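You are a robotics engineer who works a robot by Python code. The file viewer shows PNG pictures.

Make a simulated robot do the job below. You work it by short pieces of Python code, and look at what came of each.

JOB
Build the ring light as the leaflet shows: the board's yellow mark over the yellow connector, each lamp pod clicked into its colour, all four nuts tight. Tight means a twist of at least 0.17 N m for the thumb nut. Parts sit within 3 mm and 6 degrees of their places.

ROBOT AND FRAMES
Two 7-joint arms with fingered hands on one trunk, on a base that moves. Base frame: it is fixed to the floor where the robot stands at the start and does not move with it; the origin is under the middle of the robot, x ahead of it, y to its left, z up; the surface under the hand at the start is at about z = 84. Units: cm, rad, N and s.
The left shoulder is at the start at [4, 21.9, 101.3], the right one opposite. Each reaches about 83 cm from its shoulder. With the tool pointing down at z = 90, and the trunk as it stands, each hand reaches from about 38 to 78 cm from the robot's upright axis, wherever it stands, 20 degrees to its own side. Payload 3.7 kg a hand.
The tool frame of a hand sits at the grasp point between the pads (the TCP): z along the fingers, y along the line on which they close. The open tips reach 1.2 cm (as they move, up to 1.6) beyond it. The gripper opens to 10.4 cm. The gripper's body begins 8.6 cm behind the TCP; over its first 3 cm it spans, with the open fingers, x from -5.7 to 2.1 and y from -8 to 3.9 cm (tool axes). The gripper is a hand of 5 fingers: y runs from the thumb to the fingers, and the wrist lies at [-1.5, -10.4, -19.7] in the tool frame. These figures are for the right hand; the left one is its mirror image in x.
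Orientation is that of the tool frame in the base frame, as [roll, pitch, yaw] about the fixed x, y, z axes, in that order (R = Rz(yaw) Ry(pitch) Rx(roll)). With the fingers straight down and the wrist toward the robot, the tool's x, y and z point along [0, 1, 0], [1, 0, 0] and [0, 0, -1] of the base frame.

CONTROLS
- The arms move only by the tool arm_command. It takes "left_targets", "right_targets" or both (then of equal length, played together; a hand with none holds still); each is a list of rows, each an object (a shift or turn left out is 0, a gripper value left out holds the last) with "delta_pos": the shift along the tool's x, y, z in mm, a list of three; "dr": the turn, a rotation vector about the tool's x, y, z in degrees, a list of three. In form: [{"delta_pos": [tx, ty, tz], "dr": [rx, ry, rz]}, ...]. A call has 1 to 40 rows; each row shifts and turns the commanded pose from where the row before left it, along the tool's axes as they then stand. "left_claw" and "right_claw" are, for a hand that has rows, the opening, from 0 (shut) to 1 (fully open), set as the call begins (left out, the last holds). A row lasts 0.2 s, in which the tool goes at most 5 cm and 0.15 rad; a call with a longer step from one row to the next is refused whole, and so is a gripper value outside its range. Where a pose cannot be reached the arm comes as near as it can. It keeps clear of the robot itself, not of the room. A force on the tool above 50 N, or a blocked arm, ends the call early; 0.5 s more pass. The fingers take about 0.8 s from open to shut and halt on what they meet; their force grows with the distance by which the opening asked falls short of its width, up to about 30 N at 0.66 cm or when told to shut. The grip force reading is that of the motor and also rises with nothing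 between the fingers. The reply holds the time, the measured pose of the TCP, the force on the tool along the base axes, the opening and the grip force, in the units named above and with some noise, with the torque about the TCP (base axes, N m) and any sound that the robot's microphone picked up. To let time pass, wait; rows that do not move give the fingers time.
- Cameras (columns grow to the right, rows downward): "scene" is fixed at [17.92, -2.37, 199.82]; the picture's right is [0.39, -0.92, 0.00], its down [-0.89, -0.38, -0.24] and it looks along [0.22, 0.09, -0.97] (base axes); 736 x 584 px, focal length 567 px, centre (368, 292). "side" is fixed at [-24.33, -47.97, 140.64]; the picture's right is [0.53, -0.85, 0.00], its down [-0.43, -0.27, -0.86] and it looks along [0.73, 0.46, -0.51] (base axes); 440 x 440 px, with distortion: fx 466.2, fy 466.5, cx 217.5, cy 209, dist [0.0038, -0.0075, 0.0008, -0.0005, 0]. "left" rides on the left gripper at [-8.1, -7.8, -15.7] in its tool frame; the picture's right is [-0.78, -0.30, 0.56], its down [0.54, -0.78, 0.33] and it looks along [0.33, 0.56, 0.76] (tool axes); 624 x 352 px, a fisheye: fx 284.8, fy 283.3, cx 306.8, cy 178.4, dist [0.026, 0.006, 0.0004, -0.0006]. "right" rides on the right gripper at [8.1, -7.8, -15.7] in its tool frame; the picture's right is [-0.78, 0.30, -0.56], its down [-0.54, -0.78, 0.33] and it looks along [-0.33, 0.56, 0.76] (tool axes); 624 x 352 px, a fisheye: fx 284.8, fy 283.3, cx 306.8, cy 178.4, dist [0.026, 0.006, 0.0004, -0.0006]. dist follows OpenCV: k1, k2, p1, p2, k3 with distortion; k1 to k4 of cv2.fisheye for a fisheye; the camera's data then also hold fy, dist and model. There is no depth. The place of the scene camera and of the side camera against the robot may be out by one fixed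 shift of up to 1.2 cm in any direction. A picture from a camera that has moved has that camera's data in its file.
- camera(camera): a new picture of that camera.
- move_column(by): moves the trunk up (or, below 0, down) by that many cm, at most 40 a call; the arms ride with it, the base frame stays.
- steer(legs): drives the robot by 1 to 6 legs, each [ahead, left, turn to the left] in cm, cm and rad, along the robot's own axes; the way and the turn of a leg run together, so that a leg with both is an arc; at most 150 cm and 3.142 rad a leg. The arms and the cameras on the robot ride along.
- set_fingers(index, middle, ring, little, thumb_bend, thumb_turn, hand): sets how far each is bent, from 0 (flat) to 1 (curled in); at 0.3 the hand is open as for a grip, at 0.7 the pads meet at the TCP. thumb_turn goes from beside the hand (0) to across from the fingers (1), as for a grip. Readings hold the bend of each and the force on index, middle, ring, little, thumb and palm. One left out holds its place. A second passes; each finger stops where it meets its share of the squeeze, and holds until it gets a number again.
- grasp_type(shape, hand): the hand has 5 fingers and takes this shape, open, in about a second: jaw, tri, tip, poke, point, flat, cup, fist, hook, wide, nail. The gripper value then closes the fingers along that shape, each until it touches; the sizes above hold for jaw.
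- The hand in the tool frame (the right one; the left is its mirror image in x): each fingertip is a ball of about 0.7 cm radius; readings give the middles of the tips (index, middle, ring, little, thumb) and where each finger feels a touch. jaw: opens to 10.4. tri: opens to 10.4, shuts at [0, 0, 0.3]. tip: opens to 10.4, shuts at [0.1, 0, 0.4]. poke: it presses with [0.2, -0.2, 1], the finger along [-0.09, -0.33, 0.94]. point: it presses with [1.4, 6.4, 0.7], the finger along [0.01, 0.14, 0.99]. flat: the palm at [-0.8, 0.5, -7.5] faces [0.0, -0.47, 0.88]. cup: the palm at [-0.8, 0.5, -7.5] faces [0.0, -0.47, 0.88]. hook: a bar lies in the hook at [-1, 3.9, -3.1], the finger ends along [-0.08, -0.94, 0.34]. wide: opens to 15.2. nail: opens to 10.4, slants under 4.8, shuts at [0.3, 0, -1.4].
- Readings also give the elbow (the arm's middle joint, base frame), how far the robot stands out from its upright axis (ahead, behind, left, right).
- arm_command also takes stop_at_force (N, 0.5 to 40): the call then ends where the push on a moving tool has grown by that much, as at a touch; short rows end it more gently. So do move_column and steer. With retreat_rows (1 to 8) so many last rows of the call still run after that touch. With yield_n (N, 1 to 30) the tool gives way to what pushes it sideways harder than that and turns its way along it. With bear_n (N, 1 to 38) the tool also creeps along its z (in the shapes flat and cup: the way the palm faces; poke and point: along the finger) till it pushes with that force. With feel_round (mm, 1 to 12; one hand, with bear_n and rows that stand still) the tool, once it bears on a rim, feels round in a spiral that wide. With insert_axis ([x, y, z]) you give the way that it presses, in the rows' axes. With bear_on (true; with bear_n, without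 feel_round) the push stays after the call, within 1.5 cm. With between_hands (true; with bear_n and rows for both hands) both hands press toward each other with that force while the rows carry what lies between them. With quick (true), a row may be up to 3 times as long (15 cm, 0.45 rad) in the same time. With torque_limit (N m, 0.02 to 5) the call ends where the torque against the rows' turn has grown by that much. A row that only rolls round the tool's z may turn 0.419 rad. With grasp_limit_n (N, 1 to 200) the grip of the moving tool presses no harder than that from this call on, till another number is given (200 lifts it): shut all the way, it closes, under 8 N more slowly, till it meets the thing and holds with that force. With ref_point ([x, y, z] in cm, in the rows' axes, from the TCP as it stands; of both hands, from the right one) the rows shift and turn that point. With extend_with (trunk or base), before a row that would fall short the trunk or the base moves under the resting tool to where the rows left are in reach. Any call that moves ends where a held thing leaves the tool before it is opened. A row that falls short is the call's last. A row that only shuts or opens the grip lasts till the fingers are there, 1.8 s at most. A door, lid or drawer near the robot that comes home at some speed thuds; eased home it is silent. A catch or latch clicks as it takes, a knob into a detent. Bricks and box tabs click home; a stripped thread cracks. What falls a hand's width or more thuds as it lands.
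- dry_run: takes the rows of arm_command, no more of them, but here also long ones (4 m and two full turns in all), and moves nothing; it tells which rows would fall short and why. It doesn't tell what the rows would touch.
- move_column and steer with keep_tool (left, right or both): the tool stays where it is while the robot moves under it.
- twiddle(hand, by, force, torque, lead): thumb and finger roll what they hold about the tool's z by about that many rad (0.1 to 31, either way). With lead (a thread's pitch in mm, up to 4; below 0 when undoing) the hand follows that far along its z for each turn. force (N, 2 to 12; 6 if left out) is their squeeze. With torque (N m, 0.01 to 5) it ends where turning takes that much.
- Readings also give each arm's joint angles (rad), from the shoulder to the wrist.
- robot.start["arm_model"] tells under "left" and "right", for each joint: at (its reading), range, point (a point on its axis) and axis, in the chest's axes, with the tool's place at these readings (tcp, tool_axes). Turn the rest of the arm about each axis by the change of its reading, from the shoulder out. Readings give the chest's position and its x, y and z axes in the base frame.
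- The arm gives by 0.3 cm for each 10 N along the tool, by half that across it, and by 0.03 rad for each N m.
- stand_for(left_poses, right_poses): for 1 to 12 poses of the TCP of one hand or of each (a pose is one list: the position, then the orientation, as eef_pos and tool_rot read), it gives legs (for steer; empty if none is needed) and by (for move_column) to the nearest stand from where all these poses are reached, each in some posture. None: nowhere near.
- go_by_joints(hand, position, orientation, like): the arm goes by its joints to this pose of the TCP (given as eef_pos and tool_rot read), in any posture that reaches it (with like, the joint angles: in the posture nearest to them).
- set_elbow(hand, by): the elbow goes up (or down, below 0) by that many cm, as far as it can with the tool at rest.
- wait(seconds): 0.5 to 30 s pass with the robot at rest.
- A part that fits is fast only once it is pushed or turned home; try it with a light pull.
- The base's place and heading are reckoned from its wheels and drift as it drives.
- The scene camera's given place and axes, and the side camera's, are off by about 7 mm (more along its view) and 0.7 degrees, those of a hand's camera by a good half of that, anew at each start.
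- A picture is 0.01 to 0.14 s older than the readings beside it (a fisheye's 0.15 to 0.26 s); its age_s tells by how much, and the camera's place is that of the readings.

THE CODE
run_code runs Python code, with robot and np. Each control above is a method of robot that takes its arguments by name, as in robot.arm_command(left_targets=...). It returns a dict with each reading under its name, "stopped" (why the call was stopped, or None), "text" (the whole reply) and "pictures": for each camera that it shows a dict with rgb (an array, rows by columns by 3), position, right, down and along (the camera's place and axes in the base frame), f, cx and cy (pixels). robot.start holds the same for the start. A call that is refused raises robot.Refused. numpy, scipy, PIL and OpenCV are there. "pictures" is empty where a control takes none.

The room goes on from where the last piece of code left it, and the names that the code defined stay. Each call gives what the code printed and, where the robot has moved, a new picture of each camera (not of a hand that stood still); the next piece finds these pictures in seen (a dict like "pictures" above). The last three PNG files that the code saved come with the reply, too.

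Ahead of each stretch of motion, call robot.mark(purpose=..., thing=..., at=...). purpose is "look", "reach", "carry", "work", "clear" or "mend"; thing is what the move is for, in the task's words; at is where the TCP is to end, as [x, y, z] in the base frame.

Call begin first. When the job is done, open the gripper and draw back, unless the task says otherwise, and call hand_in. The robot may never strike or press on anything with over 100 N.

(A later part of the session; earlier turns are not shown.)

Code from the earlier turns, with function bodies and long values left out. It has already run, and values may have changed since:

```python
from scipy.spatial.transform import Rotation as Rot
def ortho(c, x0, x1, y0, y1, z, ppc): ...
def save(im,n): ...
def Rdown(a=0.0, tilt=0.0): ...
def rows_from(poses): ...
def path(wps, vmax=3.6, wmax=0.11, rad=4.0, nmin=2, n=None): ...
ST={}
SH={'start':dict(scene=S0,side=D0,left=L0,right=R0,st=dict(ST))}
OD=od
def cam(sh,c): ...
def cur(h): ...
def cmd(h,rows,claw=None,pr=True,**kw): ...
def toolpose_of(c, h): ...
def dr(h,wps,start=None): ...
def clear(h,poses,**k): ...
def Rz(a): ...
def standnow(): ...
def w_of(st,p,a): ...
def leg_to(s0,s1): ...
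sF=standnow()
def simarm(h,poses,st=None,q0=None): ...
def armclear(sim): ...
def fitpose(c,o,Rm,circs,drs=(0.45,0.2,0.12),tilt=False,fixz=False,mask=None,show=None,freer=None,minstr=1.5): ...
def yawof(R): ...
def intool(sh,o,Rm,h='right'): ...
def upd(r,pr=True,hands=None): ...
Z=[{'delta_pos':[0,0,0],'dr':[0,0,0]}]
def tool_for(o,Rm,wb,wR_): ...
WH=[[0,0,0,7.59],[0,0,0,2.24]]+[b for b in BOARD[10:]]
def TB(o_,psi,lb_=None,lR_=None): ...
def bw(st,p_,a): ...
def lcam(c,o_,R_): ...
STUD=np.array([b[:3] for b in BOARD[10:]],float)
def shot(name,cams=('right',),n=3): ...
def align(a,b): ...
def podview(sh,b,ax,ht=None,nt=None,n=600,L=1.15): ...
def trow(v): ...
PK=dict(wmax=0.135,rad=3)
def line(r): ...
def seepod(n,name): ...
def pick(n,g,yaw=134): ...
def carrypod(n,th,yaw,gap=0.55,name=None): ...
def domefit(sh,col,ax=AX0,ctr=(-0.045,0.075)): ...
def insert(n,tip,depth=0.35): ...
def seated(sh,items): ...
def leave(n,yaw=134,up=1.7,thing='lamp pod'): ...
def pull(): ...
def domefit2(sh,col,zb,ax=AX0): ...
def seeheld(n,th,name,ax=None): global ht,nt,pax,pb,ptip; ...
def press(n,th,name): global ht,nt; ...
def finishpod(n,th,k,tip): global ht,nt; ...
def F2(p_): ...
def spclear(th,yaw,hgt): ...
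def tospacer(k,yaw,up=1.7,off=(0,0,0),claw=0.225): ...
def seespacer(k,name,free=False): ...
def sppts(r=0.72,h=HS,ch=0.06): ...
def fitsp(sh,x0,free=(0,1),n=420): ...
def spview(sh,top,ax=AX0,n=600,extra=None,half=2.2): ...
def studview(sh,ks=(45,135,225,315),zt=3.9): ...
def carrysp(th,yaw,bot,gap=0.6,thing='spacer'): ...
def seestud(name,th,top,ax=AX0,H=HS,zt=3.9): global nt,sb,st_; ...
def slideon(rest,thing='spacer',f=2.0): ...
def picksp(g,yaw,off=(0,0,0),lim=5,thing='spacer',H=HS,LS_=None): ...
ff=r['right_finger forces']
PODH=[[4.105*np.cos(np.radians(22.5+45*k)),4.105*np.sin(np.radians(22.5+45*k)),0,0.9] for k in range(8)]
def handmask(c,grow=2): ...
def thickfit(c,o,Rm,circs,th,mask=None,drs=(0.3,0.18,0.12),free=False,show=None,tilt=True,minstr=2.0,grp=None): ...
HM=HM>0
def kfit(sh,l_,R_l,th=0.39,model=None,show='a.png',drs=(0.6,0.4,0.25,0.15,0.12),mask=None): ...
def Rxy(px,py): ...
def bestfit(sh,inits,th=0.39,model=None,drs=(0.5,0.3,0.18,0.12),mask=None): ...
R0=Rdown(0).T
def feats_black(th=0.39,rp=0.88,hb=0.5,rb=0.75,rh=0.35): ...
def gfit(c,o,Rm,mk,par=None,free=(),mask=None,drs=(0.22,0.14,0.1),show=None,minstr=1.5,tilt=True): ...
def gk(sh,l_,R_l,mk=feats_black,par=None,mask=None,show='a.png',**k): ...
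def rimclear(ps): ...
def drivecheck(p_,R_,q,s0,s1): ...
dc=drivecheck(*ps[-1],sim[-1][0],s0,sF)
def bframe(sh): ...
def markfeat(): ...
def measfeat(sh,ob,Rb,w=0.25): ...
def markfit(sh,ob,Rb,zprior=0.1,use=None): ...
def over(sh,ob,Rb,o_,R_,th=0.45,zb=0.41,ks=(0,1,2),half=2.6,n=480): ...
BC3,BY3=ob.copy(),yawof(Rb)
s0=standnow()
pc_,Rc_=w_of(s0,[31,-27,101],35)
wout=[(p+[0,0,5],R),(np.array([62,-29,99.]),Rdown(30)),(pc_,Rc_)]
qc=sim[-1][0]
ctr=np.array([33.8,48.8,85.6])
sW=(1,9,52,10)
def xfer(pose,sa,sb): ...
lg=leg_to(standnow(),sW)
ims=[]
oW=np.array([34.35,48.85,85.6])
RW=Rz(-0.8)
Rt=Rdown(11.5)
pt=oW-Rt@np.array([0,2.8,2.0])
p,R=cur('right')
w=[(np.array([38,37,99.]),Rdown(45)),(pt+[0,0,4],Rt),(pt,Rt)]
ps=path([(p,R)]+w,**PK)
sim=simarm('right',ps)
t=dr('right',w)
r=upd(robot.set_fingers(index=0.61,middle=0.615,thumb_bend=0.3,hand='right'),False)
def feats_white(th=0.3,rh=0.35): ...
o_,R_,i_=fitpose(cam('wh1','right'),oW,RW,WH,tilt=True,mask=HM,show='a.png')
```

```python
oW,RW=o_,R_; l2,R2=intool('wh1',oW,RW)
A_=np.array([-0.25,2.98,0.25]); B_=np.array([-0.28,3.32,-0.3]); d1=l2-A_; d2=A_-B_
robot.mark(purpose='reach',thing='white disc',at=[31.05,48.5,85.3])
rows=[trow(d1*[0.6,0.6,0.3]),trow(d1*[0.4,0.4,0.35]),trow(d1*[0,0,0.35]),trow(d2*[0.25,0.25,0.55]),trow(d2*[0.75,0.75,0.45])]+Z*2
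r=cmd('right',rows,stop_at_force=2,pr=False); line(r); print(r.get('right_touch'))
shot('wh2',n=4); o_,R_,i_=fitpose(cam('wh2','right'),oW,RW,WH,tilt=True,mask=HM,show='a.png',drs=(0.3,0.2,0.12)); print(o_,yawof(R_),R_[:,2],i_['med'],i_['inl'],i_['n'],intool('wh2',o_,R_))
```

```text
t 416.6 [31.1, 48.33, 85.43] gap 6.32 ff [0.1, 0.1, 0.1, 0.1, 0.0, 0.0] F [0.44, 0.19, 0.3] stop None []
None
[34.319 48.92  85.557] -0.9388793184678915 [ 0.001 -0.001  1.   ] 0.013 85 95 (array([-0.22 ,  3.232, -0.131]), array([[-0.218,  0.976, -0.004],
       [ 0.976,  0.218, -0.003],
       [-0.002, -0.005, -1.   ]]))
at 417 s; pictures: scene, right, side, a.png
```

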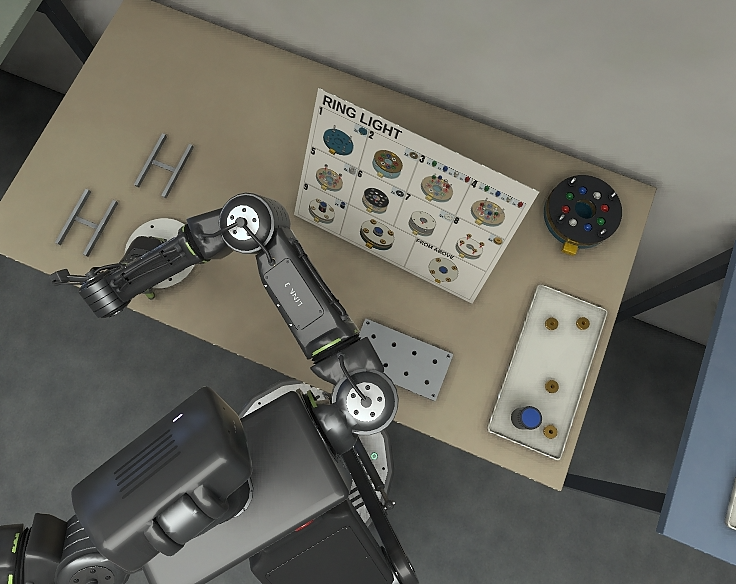

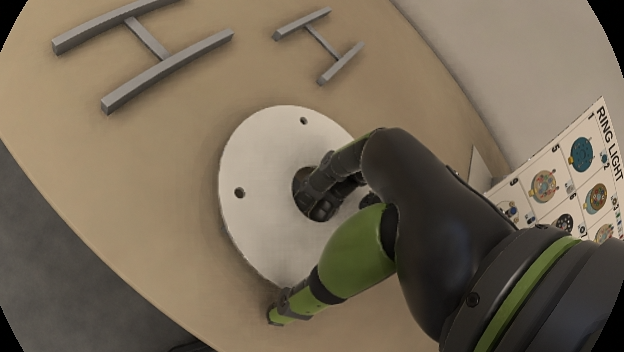

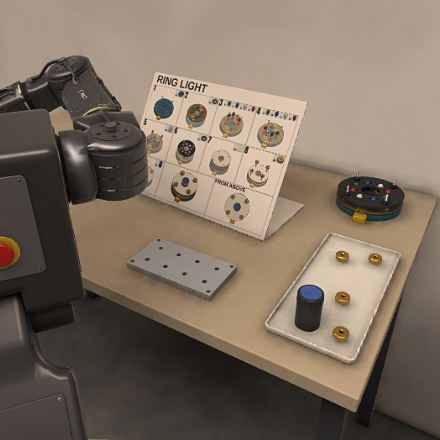

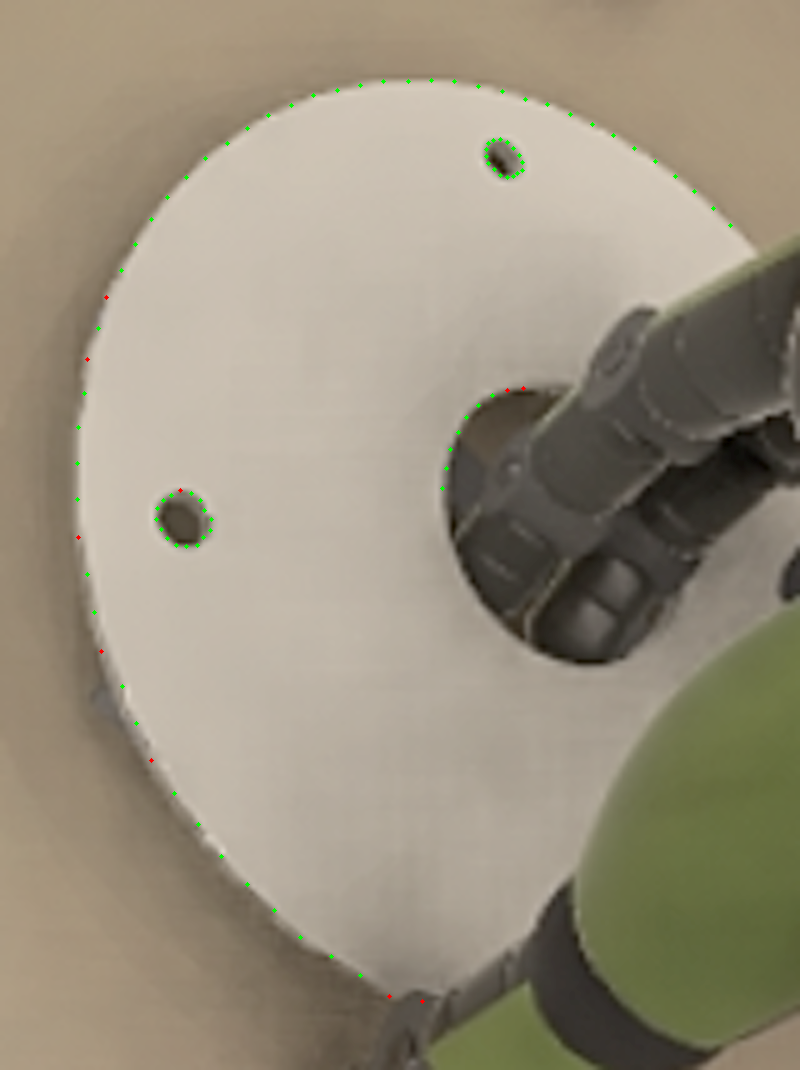

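```python
r=cmd('right',[trow([0,-0.03,0.1])]*2+Z,stop_at_force=1.5,pr=False); line(r); print(r.get('right_touch'))
shot('wh2b',n=2); o_,R_,i_=fitpose(cam('wh2b','right'),o_,R_,WH,tilt=True,mask=HM,drs=(0.3,0.2,0.12)); l2,R2=intool('wh2b',o_,R_); print(l2)
if not r.get('right_touch') and l2[2]<-0.22:
    r=upd(robot.set_fingers(index=0.64,middle=0.645,thumb_bend=0.432,hand='right'),False); line(r); print(r['right_bend'],r['right_fingertips'],r.get('right_touch'))
    shot('wh3',n=4)
def wfit(sh,inits,show='a.png',drs=(0.6,0.4,0.25,0.15)):
    c=cam(sh,'right'); pc,Rc=toolpose_of(SH[sh]['right'],'right'); best=None
    for l_,R_l in inits:
        try: o,Rm,i_=fitpose(c,pc+Rc@l_,Rc@R_l,WH,tilt=True,mask=HM,drs=drs)
        except Exception as e: continue
        if best is None or i_['inl']>best[2]['inl']: best=(o,Rm,i_)
    o,Rm,i_=fitpose(c,best[0],best[1],WH,tilt=True,mask=HM,drs=(0.15,0.12),show=show); l2,R2=intool(sh,o,Rm)
    print('world',o,'yaw %.2f'%yawof(Rm),'n',Rm[:,2],'fit',i_['med'],i_['inl'],'/',i_['n'],'| in tool',l2,R2[:,2],R2[:,0]); return l2,R2,o,Rm
initw=[(np.array([x,3.85,z]),Rxy(p_,q)@R0@Rz(-12)) for x in (-0.2,0.2) for z,p_ in ((-0.6,0),(-1.0,-4),(-1.4,-8),(-1.9,-11),(-1.3,0)) for q in (-4,4)]
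if 'wh3' in SH: lw,lRw,o_,R_=wfit('wh3',initw)
```

```text
t 417.4 [30.95, 48.3, 85.25] gap 6.32 ff [0.1, 0.2, 0.0, 0.0, 0.0, 0.1] F [1.3, 0.0, 0.3] stop None []
None
[-0.264  3.234 -0.3  ]
t 418.6 [30.97, 48.34, 85.2] gap 3.97 ff [5.4, 0.9, 0.1, 0.1, 6.2, 0.0] F [-0.11, 0.03, 0.04] stop None []
[0.66, 0.68, 0.95, 0.96, 0.48, 1.0] [[0.63, 1.32, 0.29], [-1.14, 1.18, 0.26], [-2.51, -0.65, -5.47], [-3.56, -0.86, -6.23], [-0.12, -4.17, 0.31]] [[0.75, 1.65, -1.05], [-1.62, 2.36, -1.1], None, None, [-0.12, -3.71, -0.15]]
world [34.724 49.442 86.826] yaw -0.48 n [-0.137  0.003  0.991] fit 0.012 94 / 101 | in tool [ 0.175  3.878 -1.491] [ 0.027 -0.139 -0.99 ] [-0.209  0.968 -0.141]
at 419 s; pictures: scene, right, side, a.png
```

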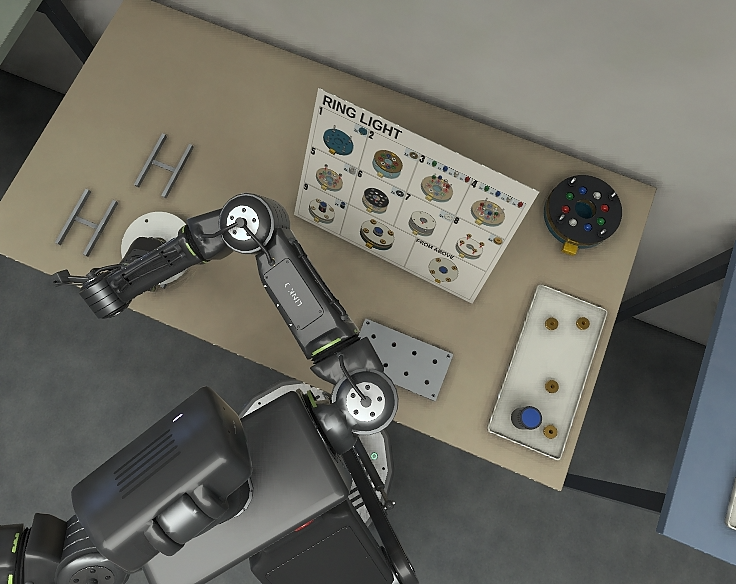

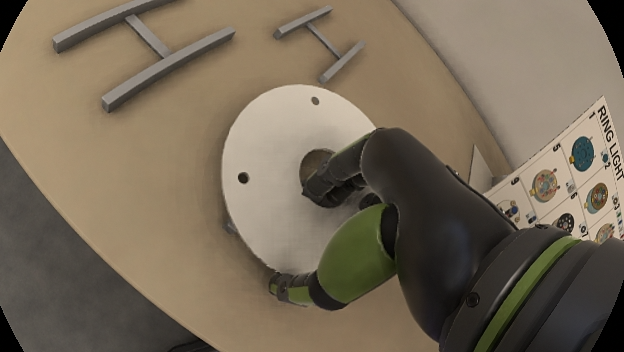

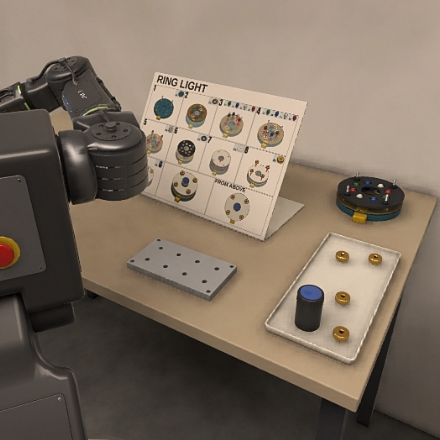

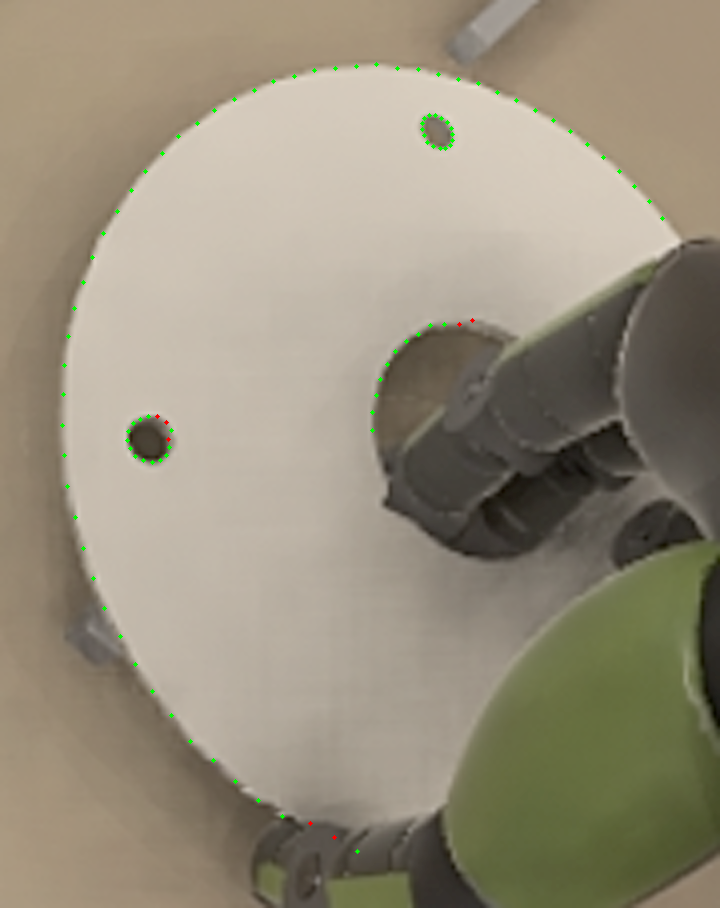

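```python
robot.mark(purpose='carry',thing='white disc',at=[40,20,103])
r=cmd('right',[trow([0,0,-0.3]),trow([0,0,-0.45]),trow([0,0,-0.45])]+Z*2,pr=False); line(r); print(r.get('right_touch'))
shot('wh4',n=2); lw,lRw,o_,R_=wfit('wh4',[(lw,lRw)]+initw[12:16])
ff=r['right_finger forces']; assert ff[0]>3 and ff[1]>0.4 and ff[4]>3 and lw[2]<-1.3
lb,lR=lw.copy(),lRw.copy(); p,R=cur('right'); s0=standnow()
w=[(p+[0,0,4],R),TB([39,40,100],28),TB(*bw(s0,[33,-24,104.5],19))]
ps=path([(p,R)]+w,wmax=0.1,vmax=3.0,rad=4); sim=simarm('right',ps); t=dr('right',w); dc=drivecheck(*ps[-1],sim[-1][0],s0,sF)
print(len(ps),clear('right',ps,gap=5),rimclear(ps),armclear(sim),min(s[2] for s in sim),t,dc)
assert t.startswith('every') and dc.min()>4.5 and rimclear(ps)>4.5
r=cmd('right',rows_from(ps)+Z,pr=False); line(r); print(r['right_bend'],r.get('right_touch'),r['right_elbow'])
shot('wh5',n=2); lw,lRw,o_,R_=wfit('wh5',[(lw,lRw)]+initw[12:16])
```

```text
t 419.6 [30.81, 48.46, 85.73] gap 4.33 ff [2.7, 1.0, 0.0, 0.1, 3.9, 0.0] F [0.4, 0.5, -1.9] stop stopped in row 3 (right hand): the held thing left the tool; the commanded pose is now the measured one []
[[0.68, 1.63, -0.67], [-1.1, 1.64, -0.87], None, None, [-0.06, -3.81, -0.67]]
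world [34.771 49.479 86.852] yaw 1.58 n [-0.169  0.267  0.949] fit 0.035 50 / 88 | in tool [ 0.217  3.881 -1.057] [ 0.294 -0.116 -0.949] [-0.171  0.97  -0.172]
Traceback (most recent call last):
  File "code198", line 4, in <module>
    ff=r['right_finger forces']; assert ff[0]>3 and ff[1]>0.4 and ff[4]>3 and lw[2]<-1.3
                                        ^^^^^^^^^^^^^^^^^^^^^^^^^^^^^^^^^^^^^^^^^^^^^^^^
AssertionError
at 420 s; pictures: scene, right, side, a.png
```

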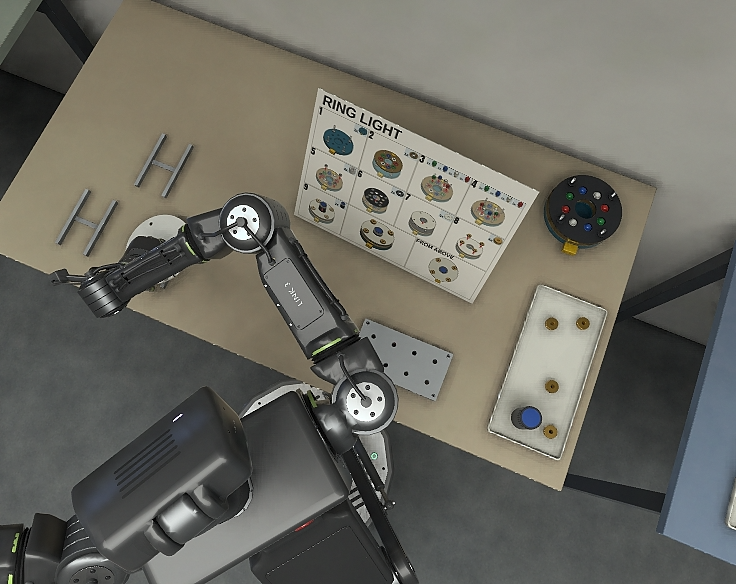

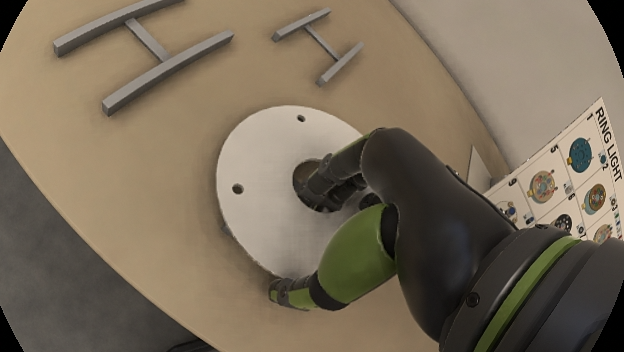

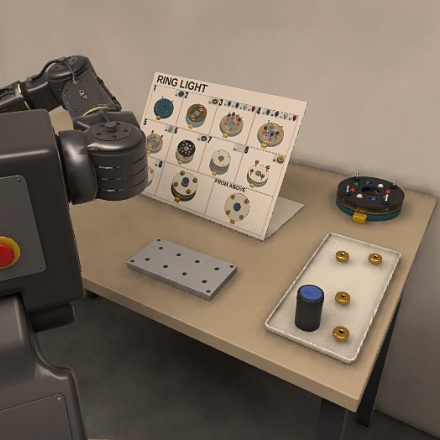

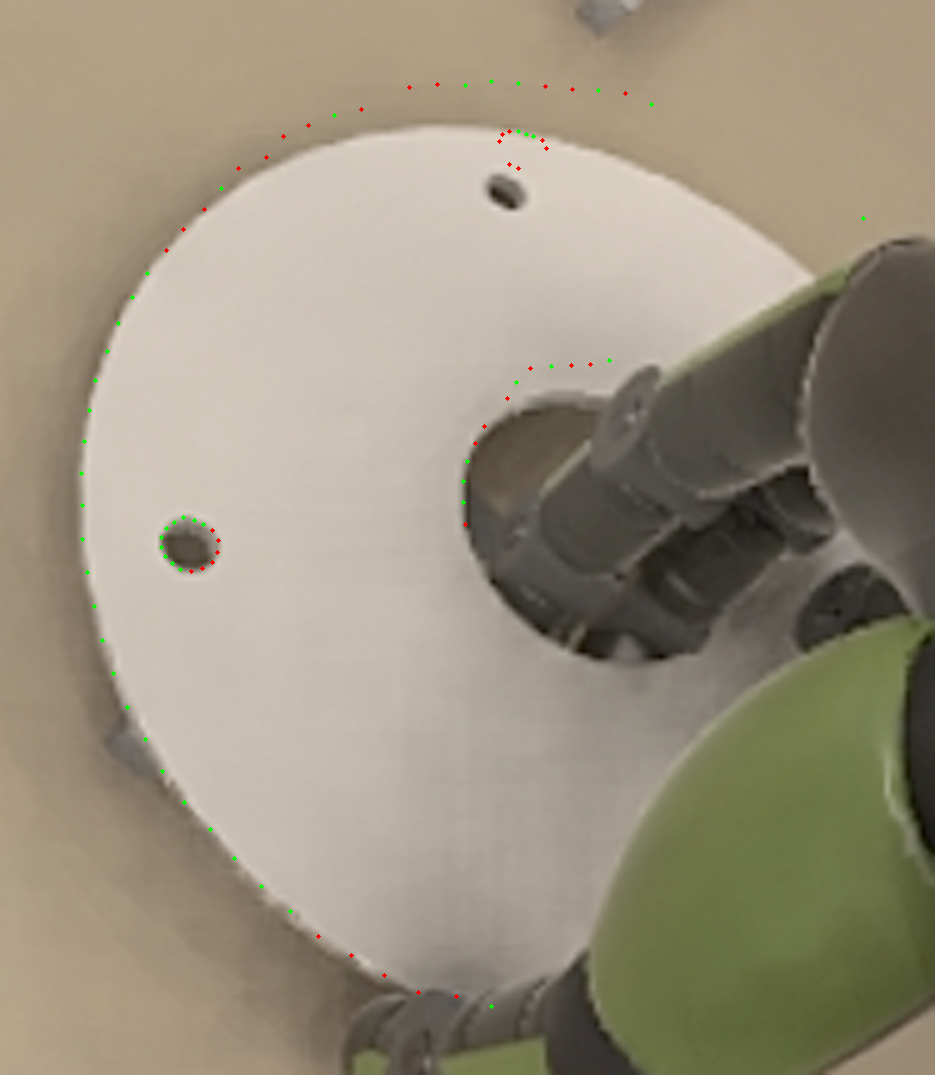

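```python
initw2=[(np.array([x,3.7,z]),Rxy(p_,q)@R0@Rz(-12)) for x in (-0.2,0.2) for z,p_ in ((-0.6,0),(-0.8,3),(-0.5,5),(-1.0,0)) for q in (-8,0,8)]
lw,lRw,o_,R_=wfit('wh4',initw2); print(r['text'])
```

```text
world [34.516 49.246 86.549] yaw -0.74 n [-0.005  0.21   0.978] fit 0.015 84 / 99 | in tool [ 0.041  3.586 -0.751] [ 0.205  0.033 -0.978] [-0.213  0.977 -0.012]
time: 419.6
left_eef_pos: [7.02, 55.55, 121.99]
left_tool_rot: [-3.14, 0.002, 2.465]
left_wrist_force: [0.2, 0.4, 0.3]
left_ft_torque: [0.0, 0.0, 0.03]
left_finger_gap: 10.37
left_grip_force: 0.1
left_shape: jaw
left_bend: [0.3, 0.3, 0.3, 0.3, 0.3, 0.97]
left_finger forces: [0.0, 0.0, 0.1, 0.0, 0.1, 0.0]
left_fingertips: [[-0.58, 5.85, 0.24], [1.12, 5.91, 0.39], [2.8, 6.01, 0.03], [4.3, 5.71, -1.96], [0.02, -5.89, 0.21]]
left_joint angles: [2.292, 0.958, -1.361, 1.824, 1.682, -1.822, 0.885]
left_elbow: [-23.71, 52.17, 124.11]
right_eef_pos: [30.81, 48.46, 85.73]
right_tool_rot: [-3.139, 0.002, 1.774]
right_wrist_force: [0.4, 0.5, -1.9]
right_ft_torque: [-0.01, 0.02, -0.01]
right_finger_gap: 4.33
right_grip_force: 4.1
right_shape: fingers
right_bend: [0.64, 0.69, 0.95, 0.96, 0.48, 1.0]
right_finger forces: [2.7, 1.0, 0.0, 0.1, 3.9, 0.0]
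right_fingertips: [[0.61, 1.61, 0.36], [-1.1, 1.02, 0.14], [-2.51, -0.65, -5.47], [-3.56, -0.86, -6.23], [-0.24, -4.2, 0.28]]
right_touch: [[0.68, 1.63, -0.67], [-1.1, 1.64, -0.87], -, -, [-0.06, -3.81, -0.67]]
right_joint angles: [1.712, 0.007, -1.906, 1.515, 1.211, -1.628, 2.22]
right_elbow: [39.16, 23.58, 114.55]
right joints allow a turn about the tool's z of: [1.396, -1.571]
trunk travel left (down, up): [-34.5, 12.6]
robot x, y, heading: [1.14, 8.29, 0.892]
stands out: [54.1, 37.6, 54.1, 27.7]
chest position: [1.23, 8.73, 110.81]
chest axes: [[0.6259, 0.7799, -0.002], [-0.7799, 0.6259, -0.0017], [0.0, 0.0026, 1.0]]
stopped in row 3 (right hand): the held thing left the tool; the commanded pose is now the measured one
at 420 s; pictures: a.png
```

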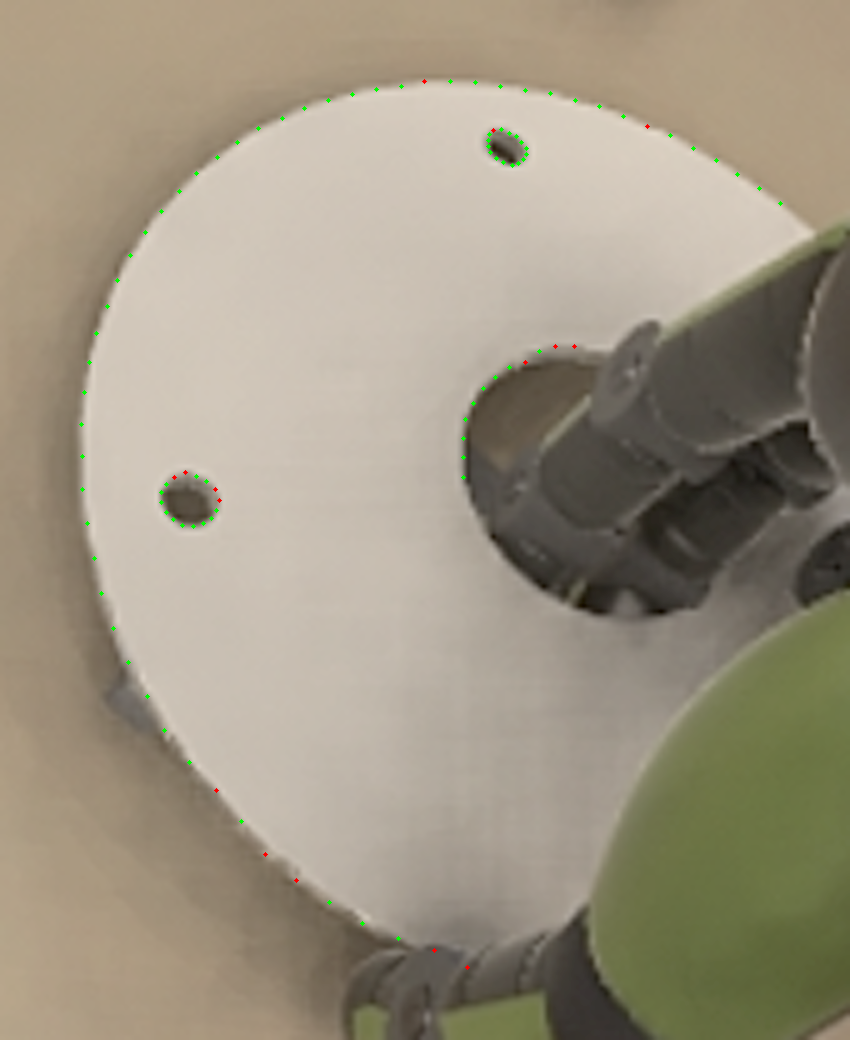

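```python
robot.mark(purpose='mend',thing='white disc',at=[30.81,48.46,85.73])
r=upd(robot.set_fingers(index=0.66,middle=0.69,thumb_bend=0.48,hand='right'),False); line(r); print(r['right_bend'],r['right_fingertips'],r.get('right_touch'))
shot('wh6',n=3); lw,lRw,o_,R_=wfit('wh6',[(lw,lRw)]+initw2+initw[8:])
```

```text
t 420.6 [30.78, 48.45, 85.75] gap 4.2 ff [11.7, 9.8, 0.0, 0.1, 17.8, 0.0] F [-0.28, -0.35, -0.82] stop None []
[0.63, 0.7, 0.95, 0.96, 0.35, 0.99] [[0.68, 1.35, 0.65], [-1.25, 0.45, 0.34], [-2.51, -0.65, -5.47], [-3.56, -0.86, -6.23], [0.04, -4.35, 0.36]] [[1.08, 1.64, -1.13], [-1.71, 2.12, -1.62], None, None, [0.09, -3.87, -0.81]]
world [34.481 49.197 87.673] yaw -3.26 n [-0.148  0.082  0.986] fit 0.012 88 / 97 | in tool [-0.01   3.57  -1.854] [ 0.108 -0.133 -0.985] [-0.253  0.955 -0.156]
at 421 s; pictures: scene, side, a.png
```

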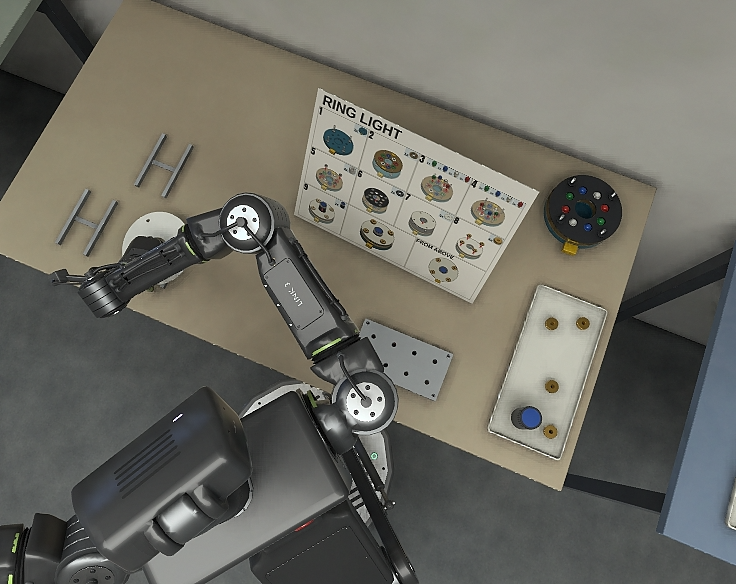

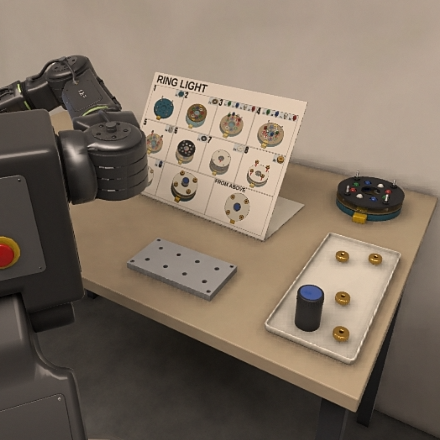

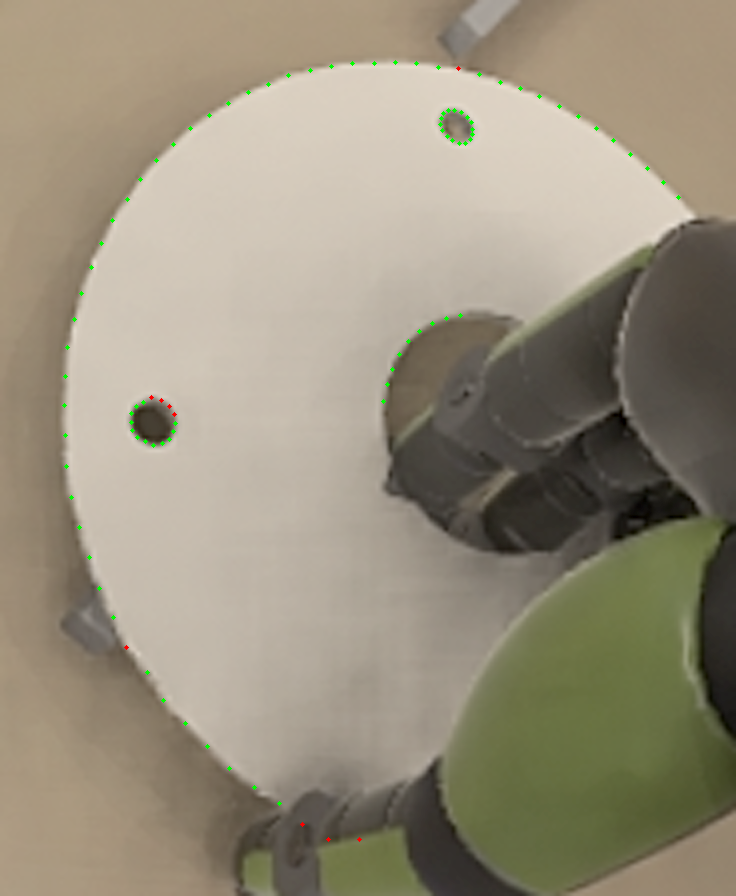

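```python
r=upd(robot.wait(seconds=1.5),False); line(r); print(r['right_bend'],r['right_fingertips'],r.get('right_touch'))
shot('wh7',n=3); lw,lRw,o_,R_=wfit('wh7',[(lw,lRw)]+initw2+initw[8:])
def tipsin(l_,R_l):
    T=np.array(ST['right_fingertips'])[[0,1,4]]; L=(T-l_)@R_l; print(L,np.linalg.norm(L[:,:2],axis=1),np.degrees(np.arctan2(L[:,1],L[:,0]))%360,'to pods',[round(float(min(np.linalg.norm(l[:2]-np.array(q[:2])) for q in PODH)),2) for l in L[:2]])
tipsin(lw,lRw)
```

```text
t 422.1 [30.79, 48.45, 85.75] gap 4.2 ff [11.7, 9.8, 0.0, 0.1, 17.7, 0.0] F [-0.07, 0.09, -0.8] stop None []
[0.63, 0.7, 0.95, 0.96, 0.35, 0.99] [[0.68, 1.35, 0.65], [-1.25, 0.45, 0.34], [-2.51, -0.65, -5.47], [-3.56, -0.86, -6.23], [0.04, -4.35, 0.36]] [[1.08, 1.65, -1.01], [-1.64, 2.16, -1.63], None, None, [0.08, -3.9, -0.8]]
world [34.509 49.196 87.706] yaw -3.20 n [-0.172  0.1    0.98 ] fit 0.012 90 / 97 | in tool [-0.013  3.589 -1.888] [ 0.131 -0.153 -0.98 ] [-0.251  0.951 -0.182]
[[-2.764  0.279 -2.053]
 [-3.079 -1.841 -1.865]
 [-7.97  -1.897 -0.983]] [2.778 3.587 8.193] [174.232 210.881 193.39 ] to pods [1.65, 0.76]
at 422 s; pictures: scene, side, a.png
```

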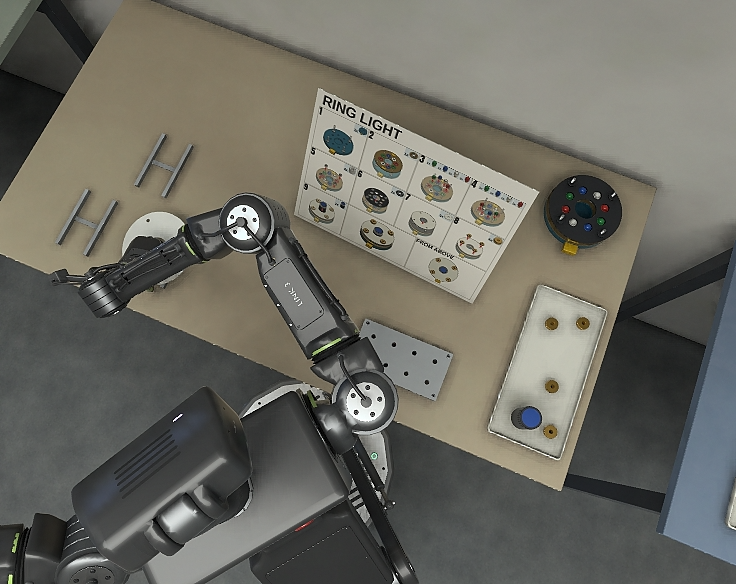

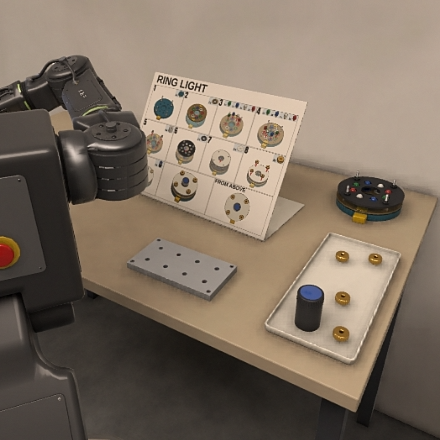

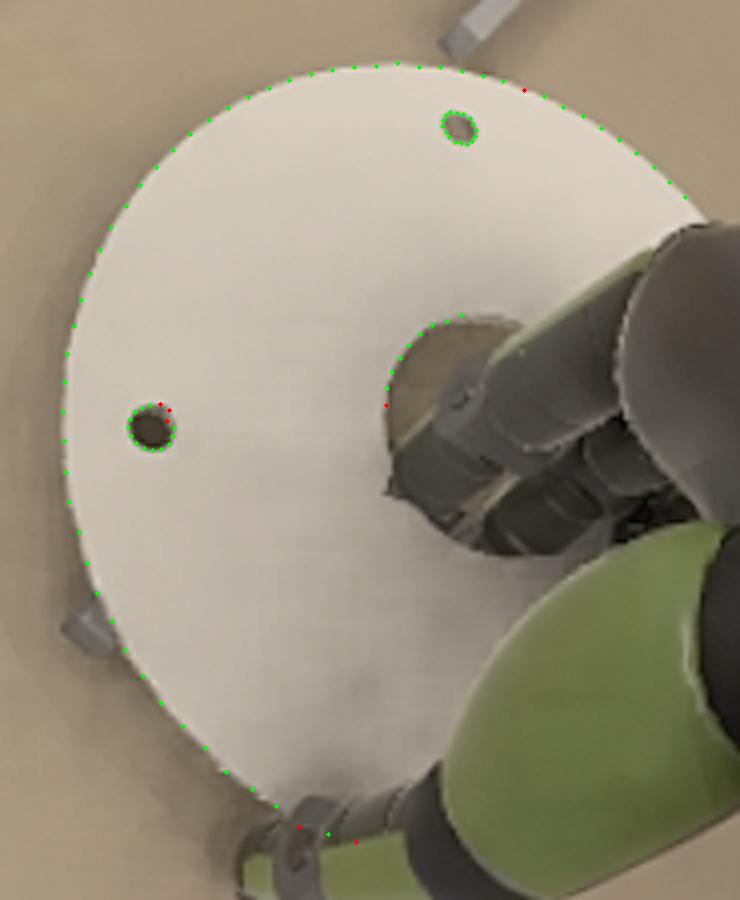

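```python
lb,lR=lw.copy(),lRw.copy(); p,R=cur('right'); s0=standnow()
w=[(p+[0,0,4],R),TB([39,40,100],26),TB(*bw(s0,[33,-24,104.5],17))]
ps=path([(p,R)]+w,wmax=0.1,vmax=3.0,rad=4); sim=simarm('right',ps); t=dr('right',w); dc=drivecheck(*ps[-1],sim[-1][0],s0,sF)
print(len(ps),clear('right',ps,gap=5),rimclear(ps),armclear(sim),min(s[2] for s in sim),t,dc)
def Rtilt(yaw,tl): return Rz(yaw)@Rot.from_rotvec(np.radians([0,tl,0])).as_matrix()
pl=tool_for(BC3+[0,0,4.6],Rtilt(1.6,7),lb,lR); print('place pose',pl[0],clear('right',[pl],gap=5),dr('right',w+[xfer(x,sF,s0) for x in (TB([55,-28,101],20),pl)]))
assert t.startswith('every') and dc.min()>4 and rimclear(ps)>4.5
robot.mark(purpose='carry',thing='white disc',at=[float(v) for v in w[-1][0]])
r=cmd('right',rows_from(ps)+Z,pr=False); line(r); print(r['right_bend'],r.get('right_touch'),r['right_elbow'])
shot('wh8',n=3); lw,lRw,o_,R_=wfit('wh8',[(lw,lRw)]+initw[12:16])
```

```text
18 (14.9, 16, 1) 13.4 (8.7, 13, array([ 50., -11., 116.])) 0.17344787033937648 every row is in reach [10.5  8.5  6.2]
place pose [ 71.77  -29.635  90.048] (8.6, 0, 10) every row is in reach
t 426.6 [40.08, 15.45, 103.22] gap 4.15 ff [11.5, 9.0, 0.0, 0.1, 17.0, 0.0] F [-0.1, 0.0, -0.1] stop None []
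[0.63, 0.7, 0.95, 0.96, 0.35, 0.99] [[1.09, 1.64, -1.19], [-1.65, 2.08, -1.57], None, None, [-0.04, -3.88, -0.8]] [48.0, -19.1, 112.83]
world [ 40.854  19.346 104.539] yaw 67.90 n [-0.008 -0.013  1.   ] fit 0.012 87 / 97 | in tool [-0.007  3.639 -1.927] [ 0.135 -0.164 -0.977] [-0.252  0.948 -0.194]
at 427 s; pictures: scene, right, side, a.png
```

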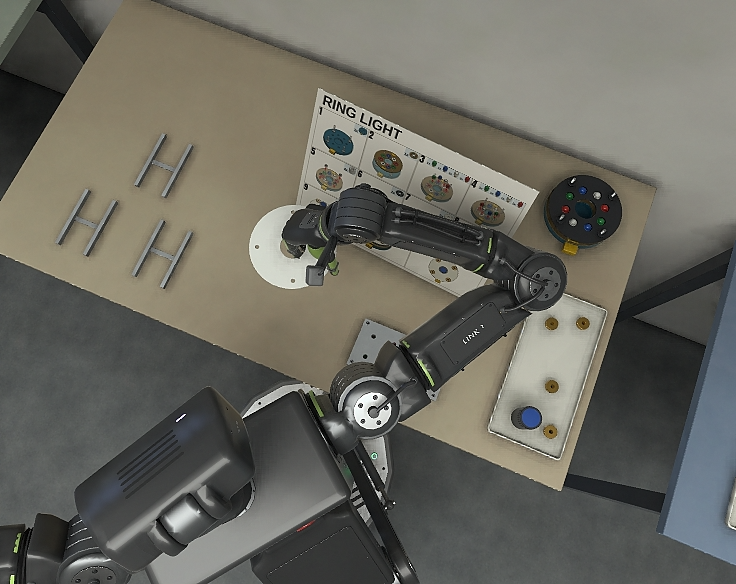

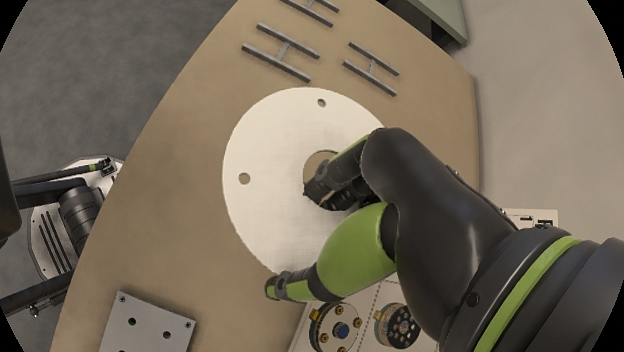

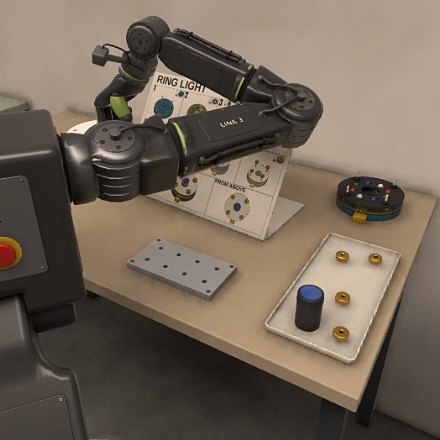

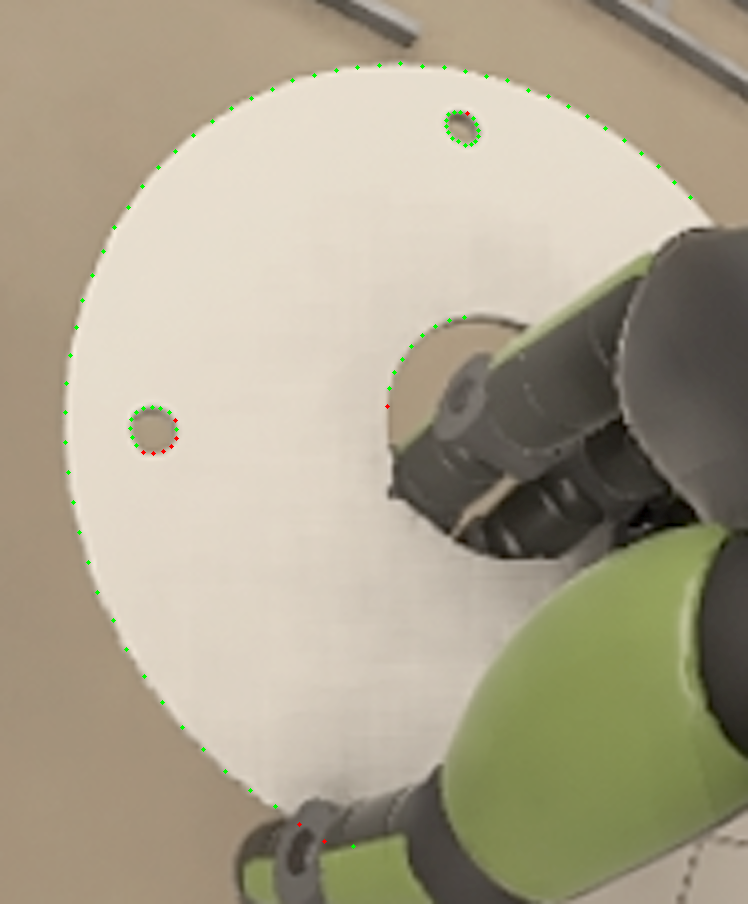

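```python
lb,lR=lw.copy(),lRw.copy()
robot.mark(purpose='carry',thing='white disc',at=[71.8,-29.6,90.5])
lg=leg_to(standnow(),sF); r=upd(robot.steer(legs=[lg]),False); print(r['stopped'],standnow(),ST['robot x, y, heading']); line(r); print(r.get('right_touch'))
CURST='F4'; OD['F4']=np.zeros(3)
shot('wh9',cams=('right','scene'),n=3); lw,lRw,o_,R_=wfit('wh9',[(lw,lRw)],show=None)
ims=[ortho(cam(sh,'right'),25,58,-40,2,85.2,17) for sh in ('bk10','wh9')]
save(np.hstack(ims),'a.png')
```

```text
None (7.62, -3.37, np.float64(14.896902673401405), 9.580000000000013) [7.62, -3.27, 0.26]
t 429.1 [43.19, -20.56, 103.35] gap 4.18 ff [11.4, 8.9, 0.0, 0.0, 17.1, 0.1] F [0.6, -0.1, -1.1] stop None []
[[1.13, 1.66, -1.12], [-1.78, 2.11, -1.71], None, None, [-0.02, -3.86, -0.83]]
world [ 46.045 -17.863 104.55 ] yaw 31.99 n [-0.013 -0.005  1.   ] fit 0.013 84 / 97 | in tool [-0.018  3.599 -1.982] [ 0.136 -0.165 -0.977] [-0.248  0.949 -0.195]
at 429 s; pictures: scene, right, left, side, a.png
```

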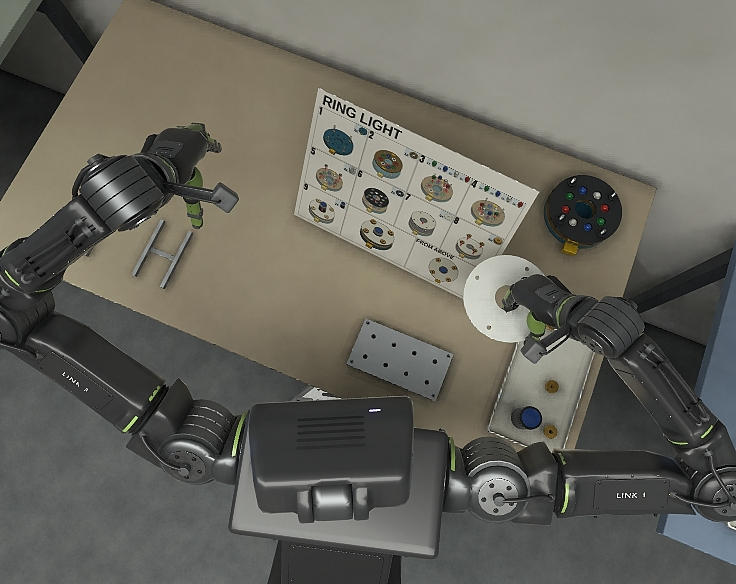

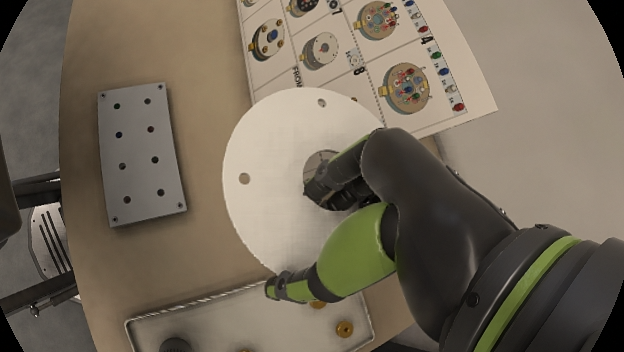

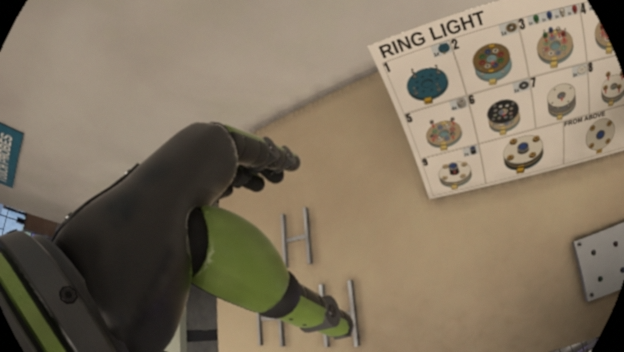

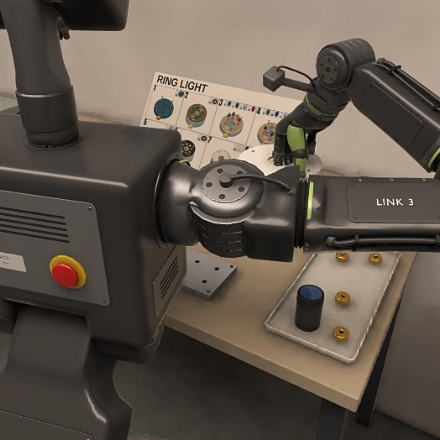

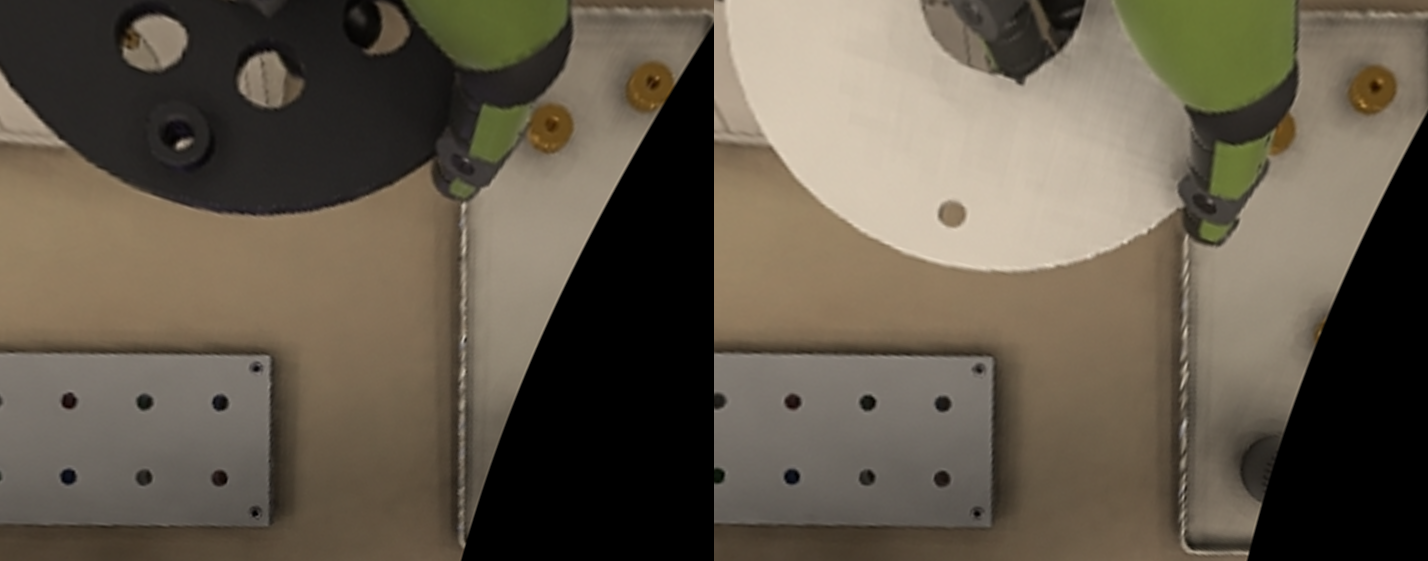

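```python
lb,lR=lw.copy(),lRw.copy(); p,R=cur('right')
ctr=np.array([75.42,-29.25,86.28])
w=[TB([55,-28.5,101],22),TB([68,-30,97.5],10),TB([ctr[0],ctr[1],95.5],1.4),TB([ctr[0],ctr[1],92.2],1.4)]
ps=path([(p,R)]+w,wmax=0.1,vmax=3.0,rad=3.5); sim=simarm('right',ps); t=dr('right',w)
print(len(ps),clear('right',ps,gap=5),rimclear(ps),armclear(sim),min(s[2] for s in sim),t)
assert t.startswith('every') and rimclear(ps)>3 and clear('right',ps,gap=5)[0]>2.5
r=cmd('right',rows_from(ps)+Z*2,pr=False); line(r); print(r.get('right_touch'))
shot('wh10',cams=('right','scene'),n=4); lw,lRw,o_,R_=wfit('wh10',[(lw,lRw)],drs=(0.25,0.15))
oK3,RK3=np.array([75.616,-28.777,88.021]),Rz(1.44)
ims=[ortho(lcam(cam('bk15','right'),oK3-[0,0,1.72],RK3),-20,4,-6,20,-0.6,27),ortho(lcam(cam('wh10','right'),ctr,Rz(1.4)),-20,4,-6,20,-0.6,27)]
save(np.hstack(ims),'b.png')
```

```text
16 (8.7, 14, 10) 5.7 (15.8, 15, array([ 39., -47., 112.])) 0.19389426953152356 every row is in reach
t 433.4 [71.47, -30.16, 90.71] gap 4.12 ff [10.9, 8.4, 0.0, 0.0, 16.5, 0.1] F [-0.43, 0.14, -0.7] stop None []
[[1.07, 1.69, -1.33], [-1.67, 2.08, -1.81], None, None, [-0.04, -3.85, -0.77]]
world [ 75.327 -29.179  92.148] yaw 1.36 n [-0.021  0.01   1.   ] fit 0.012 89 / 97 | in tool [ 0.009  3.575 -2.142] [ 0.152 -0.181 -0.972] [-0.244  0.946 -0.214]
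at 433 s; pictures: scene, right, side, a.png, b.png
```

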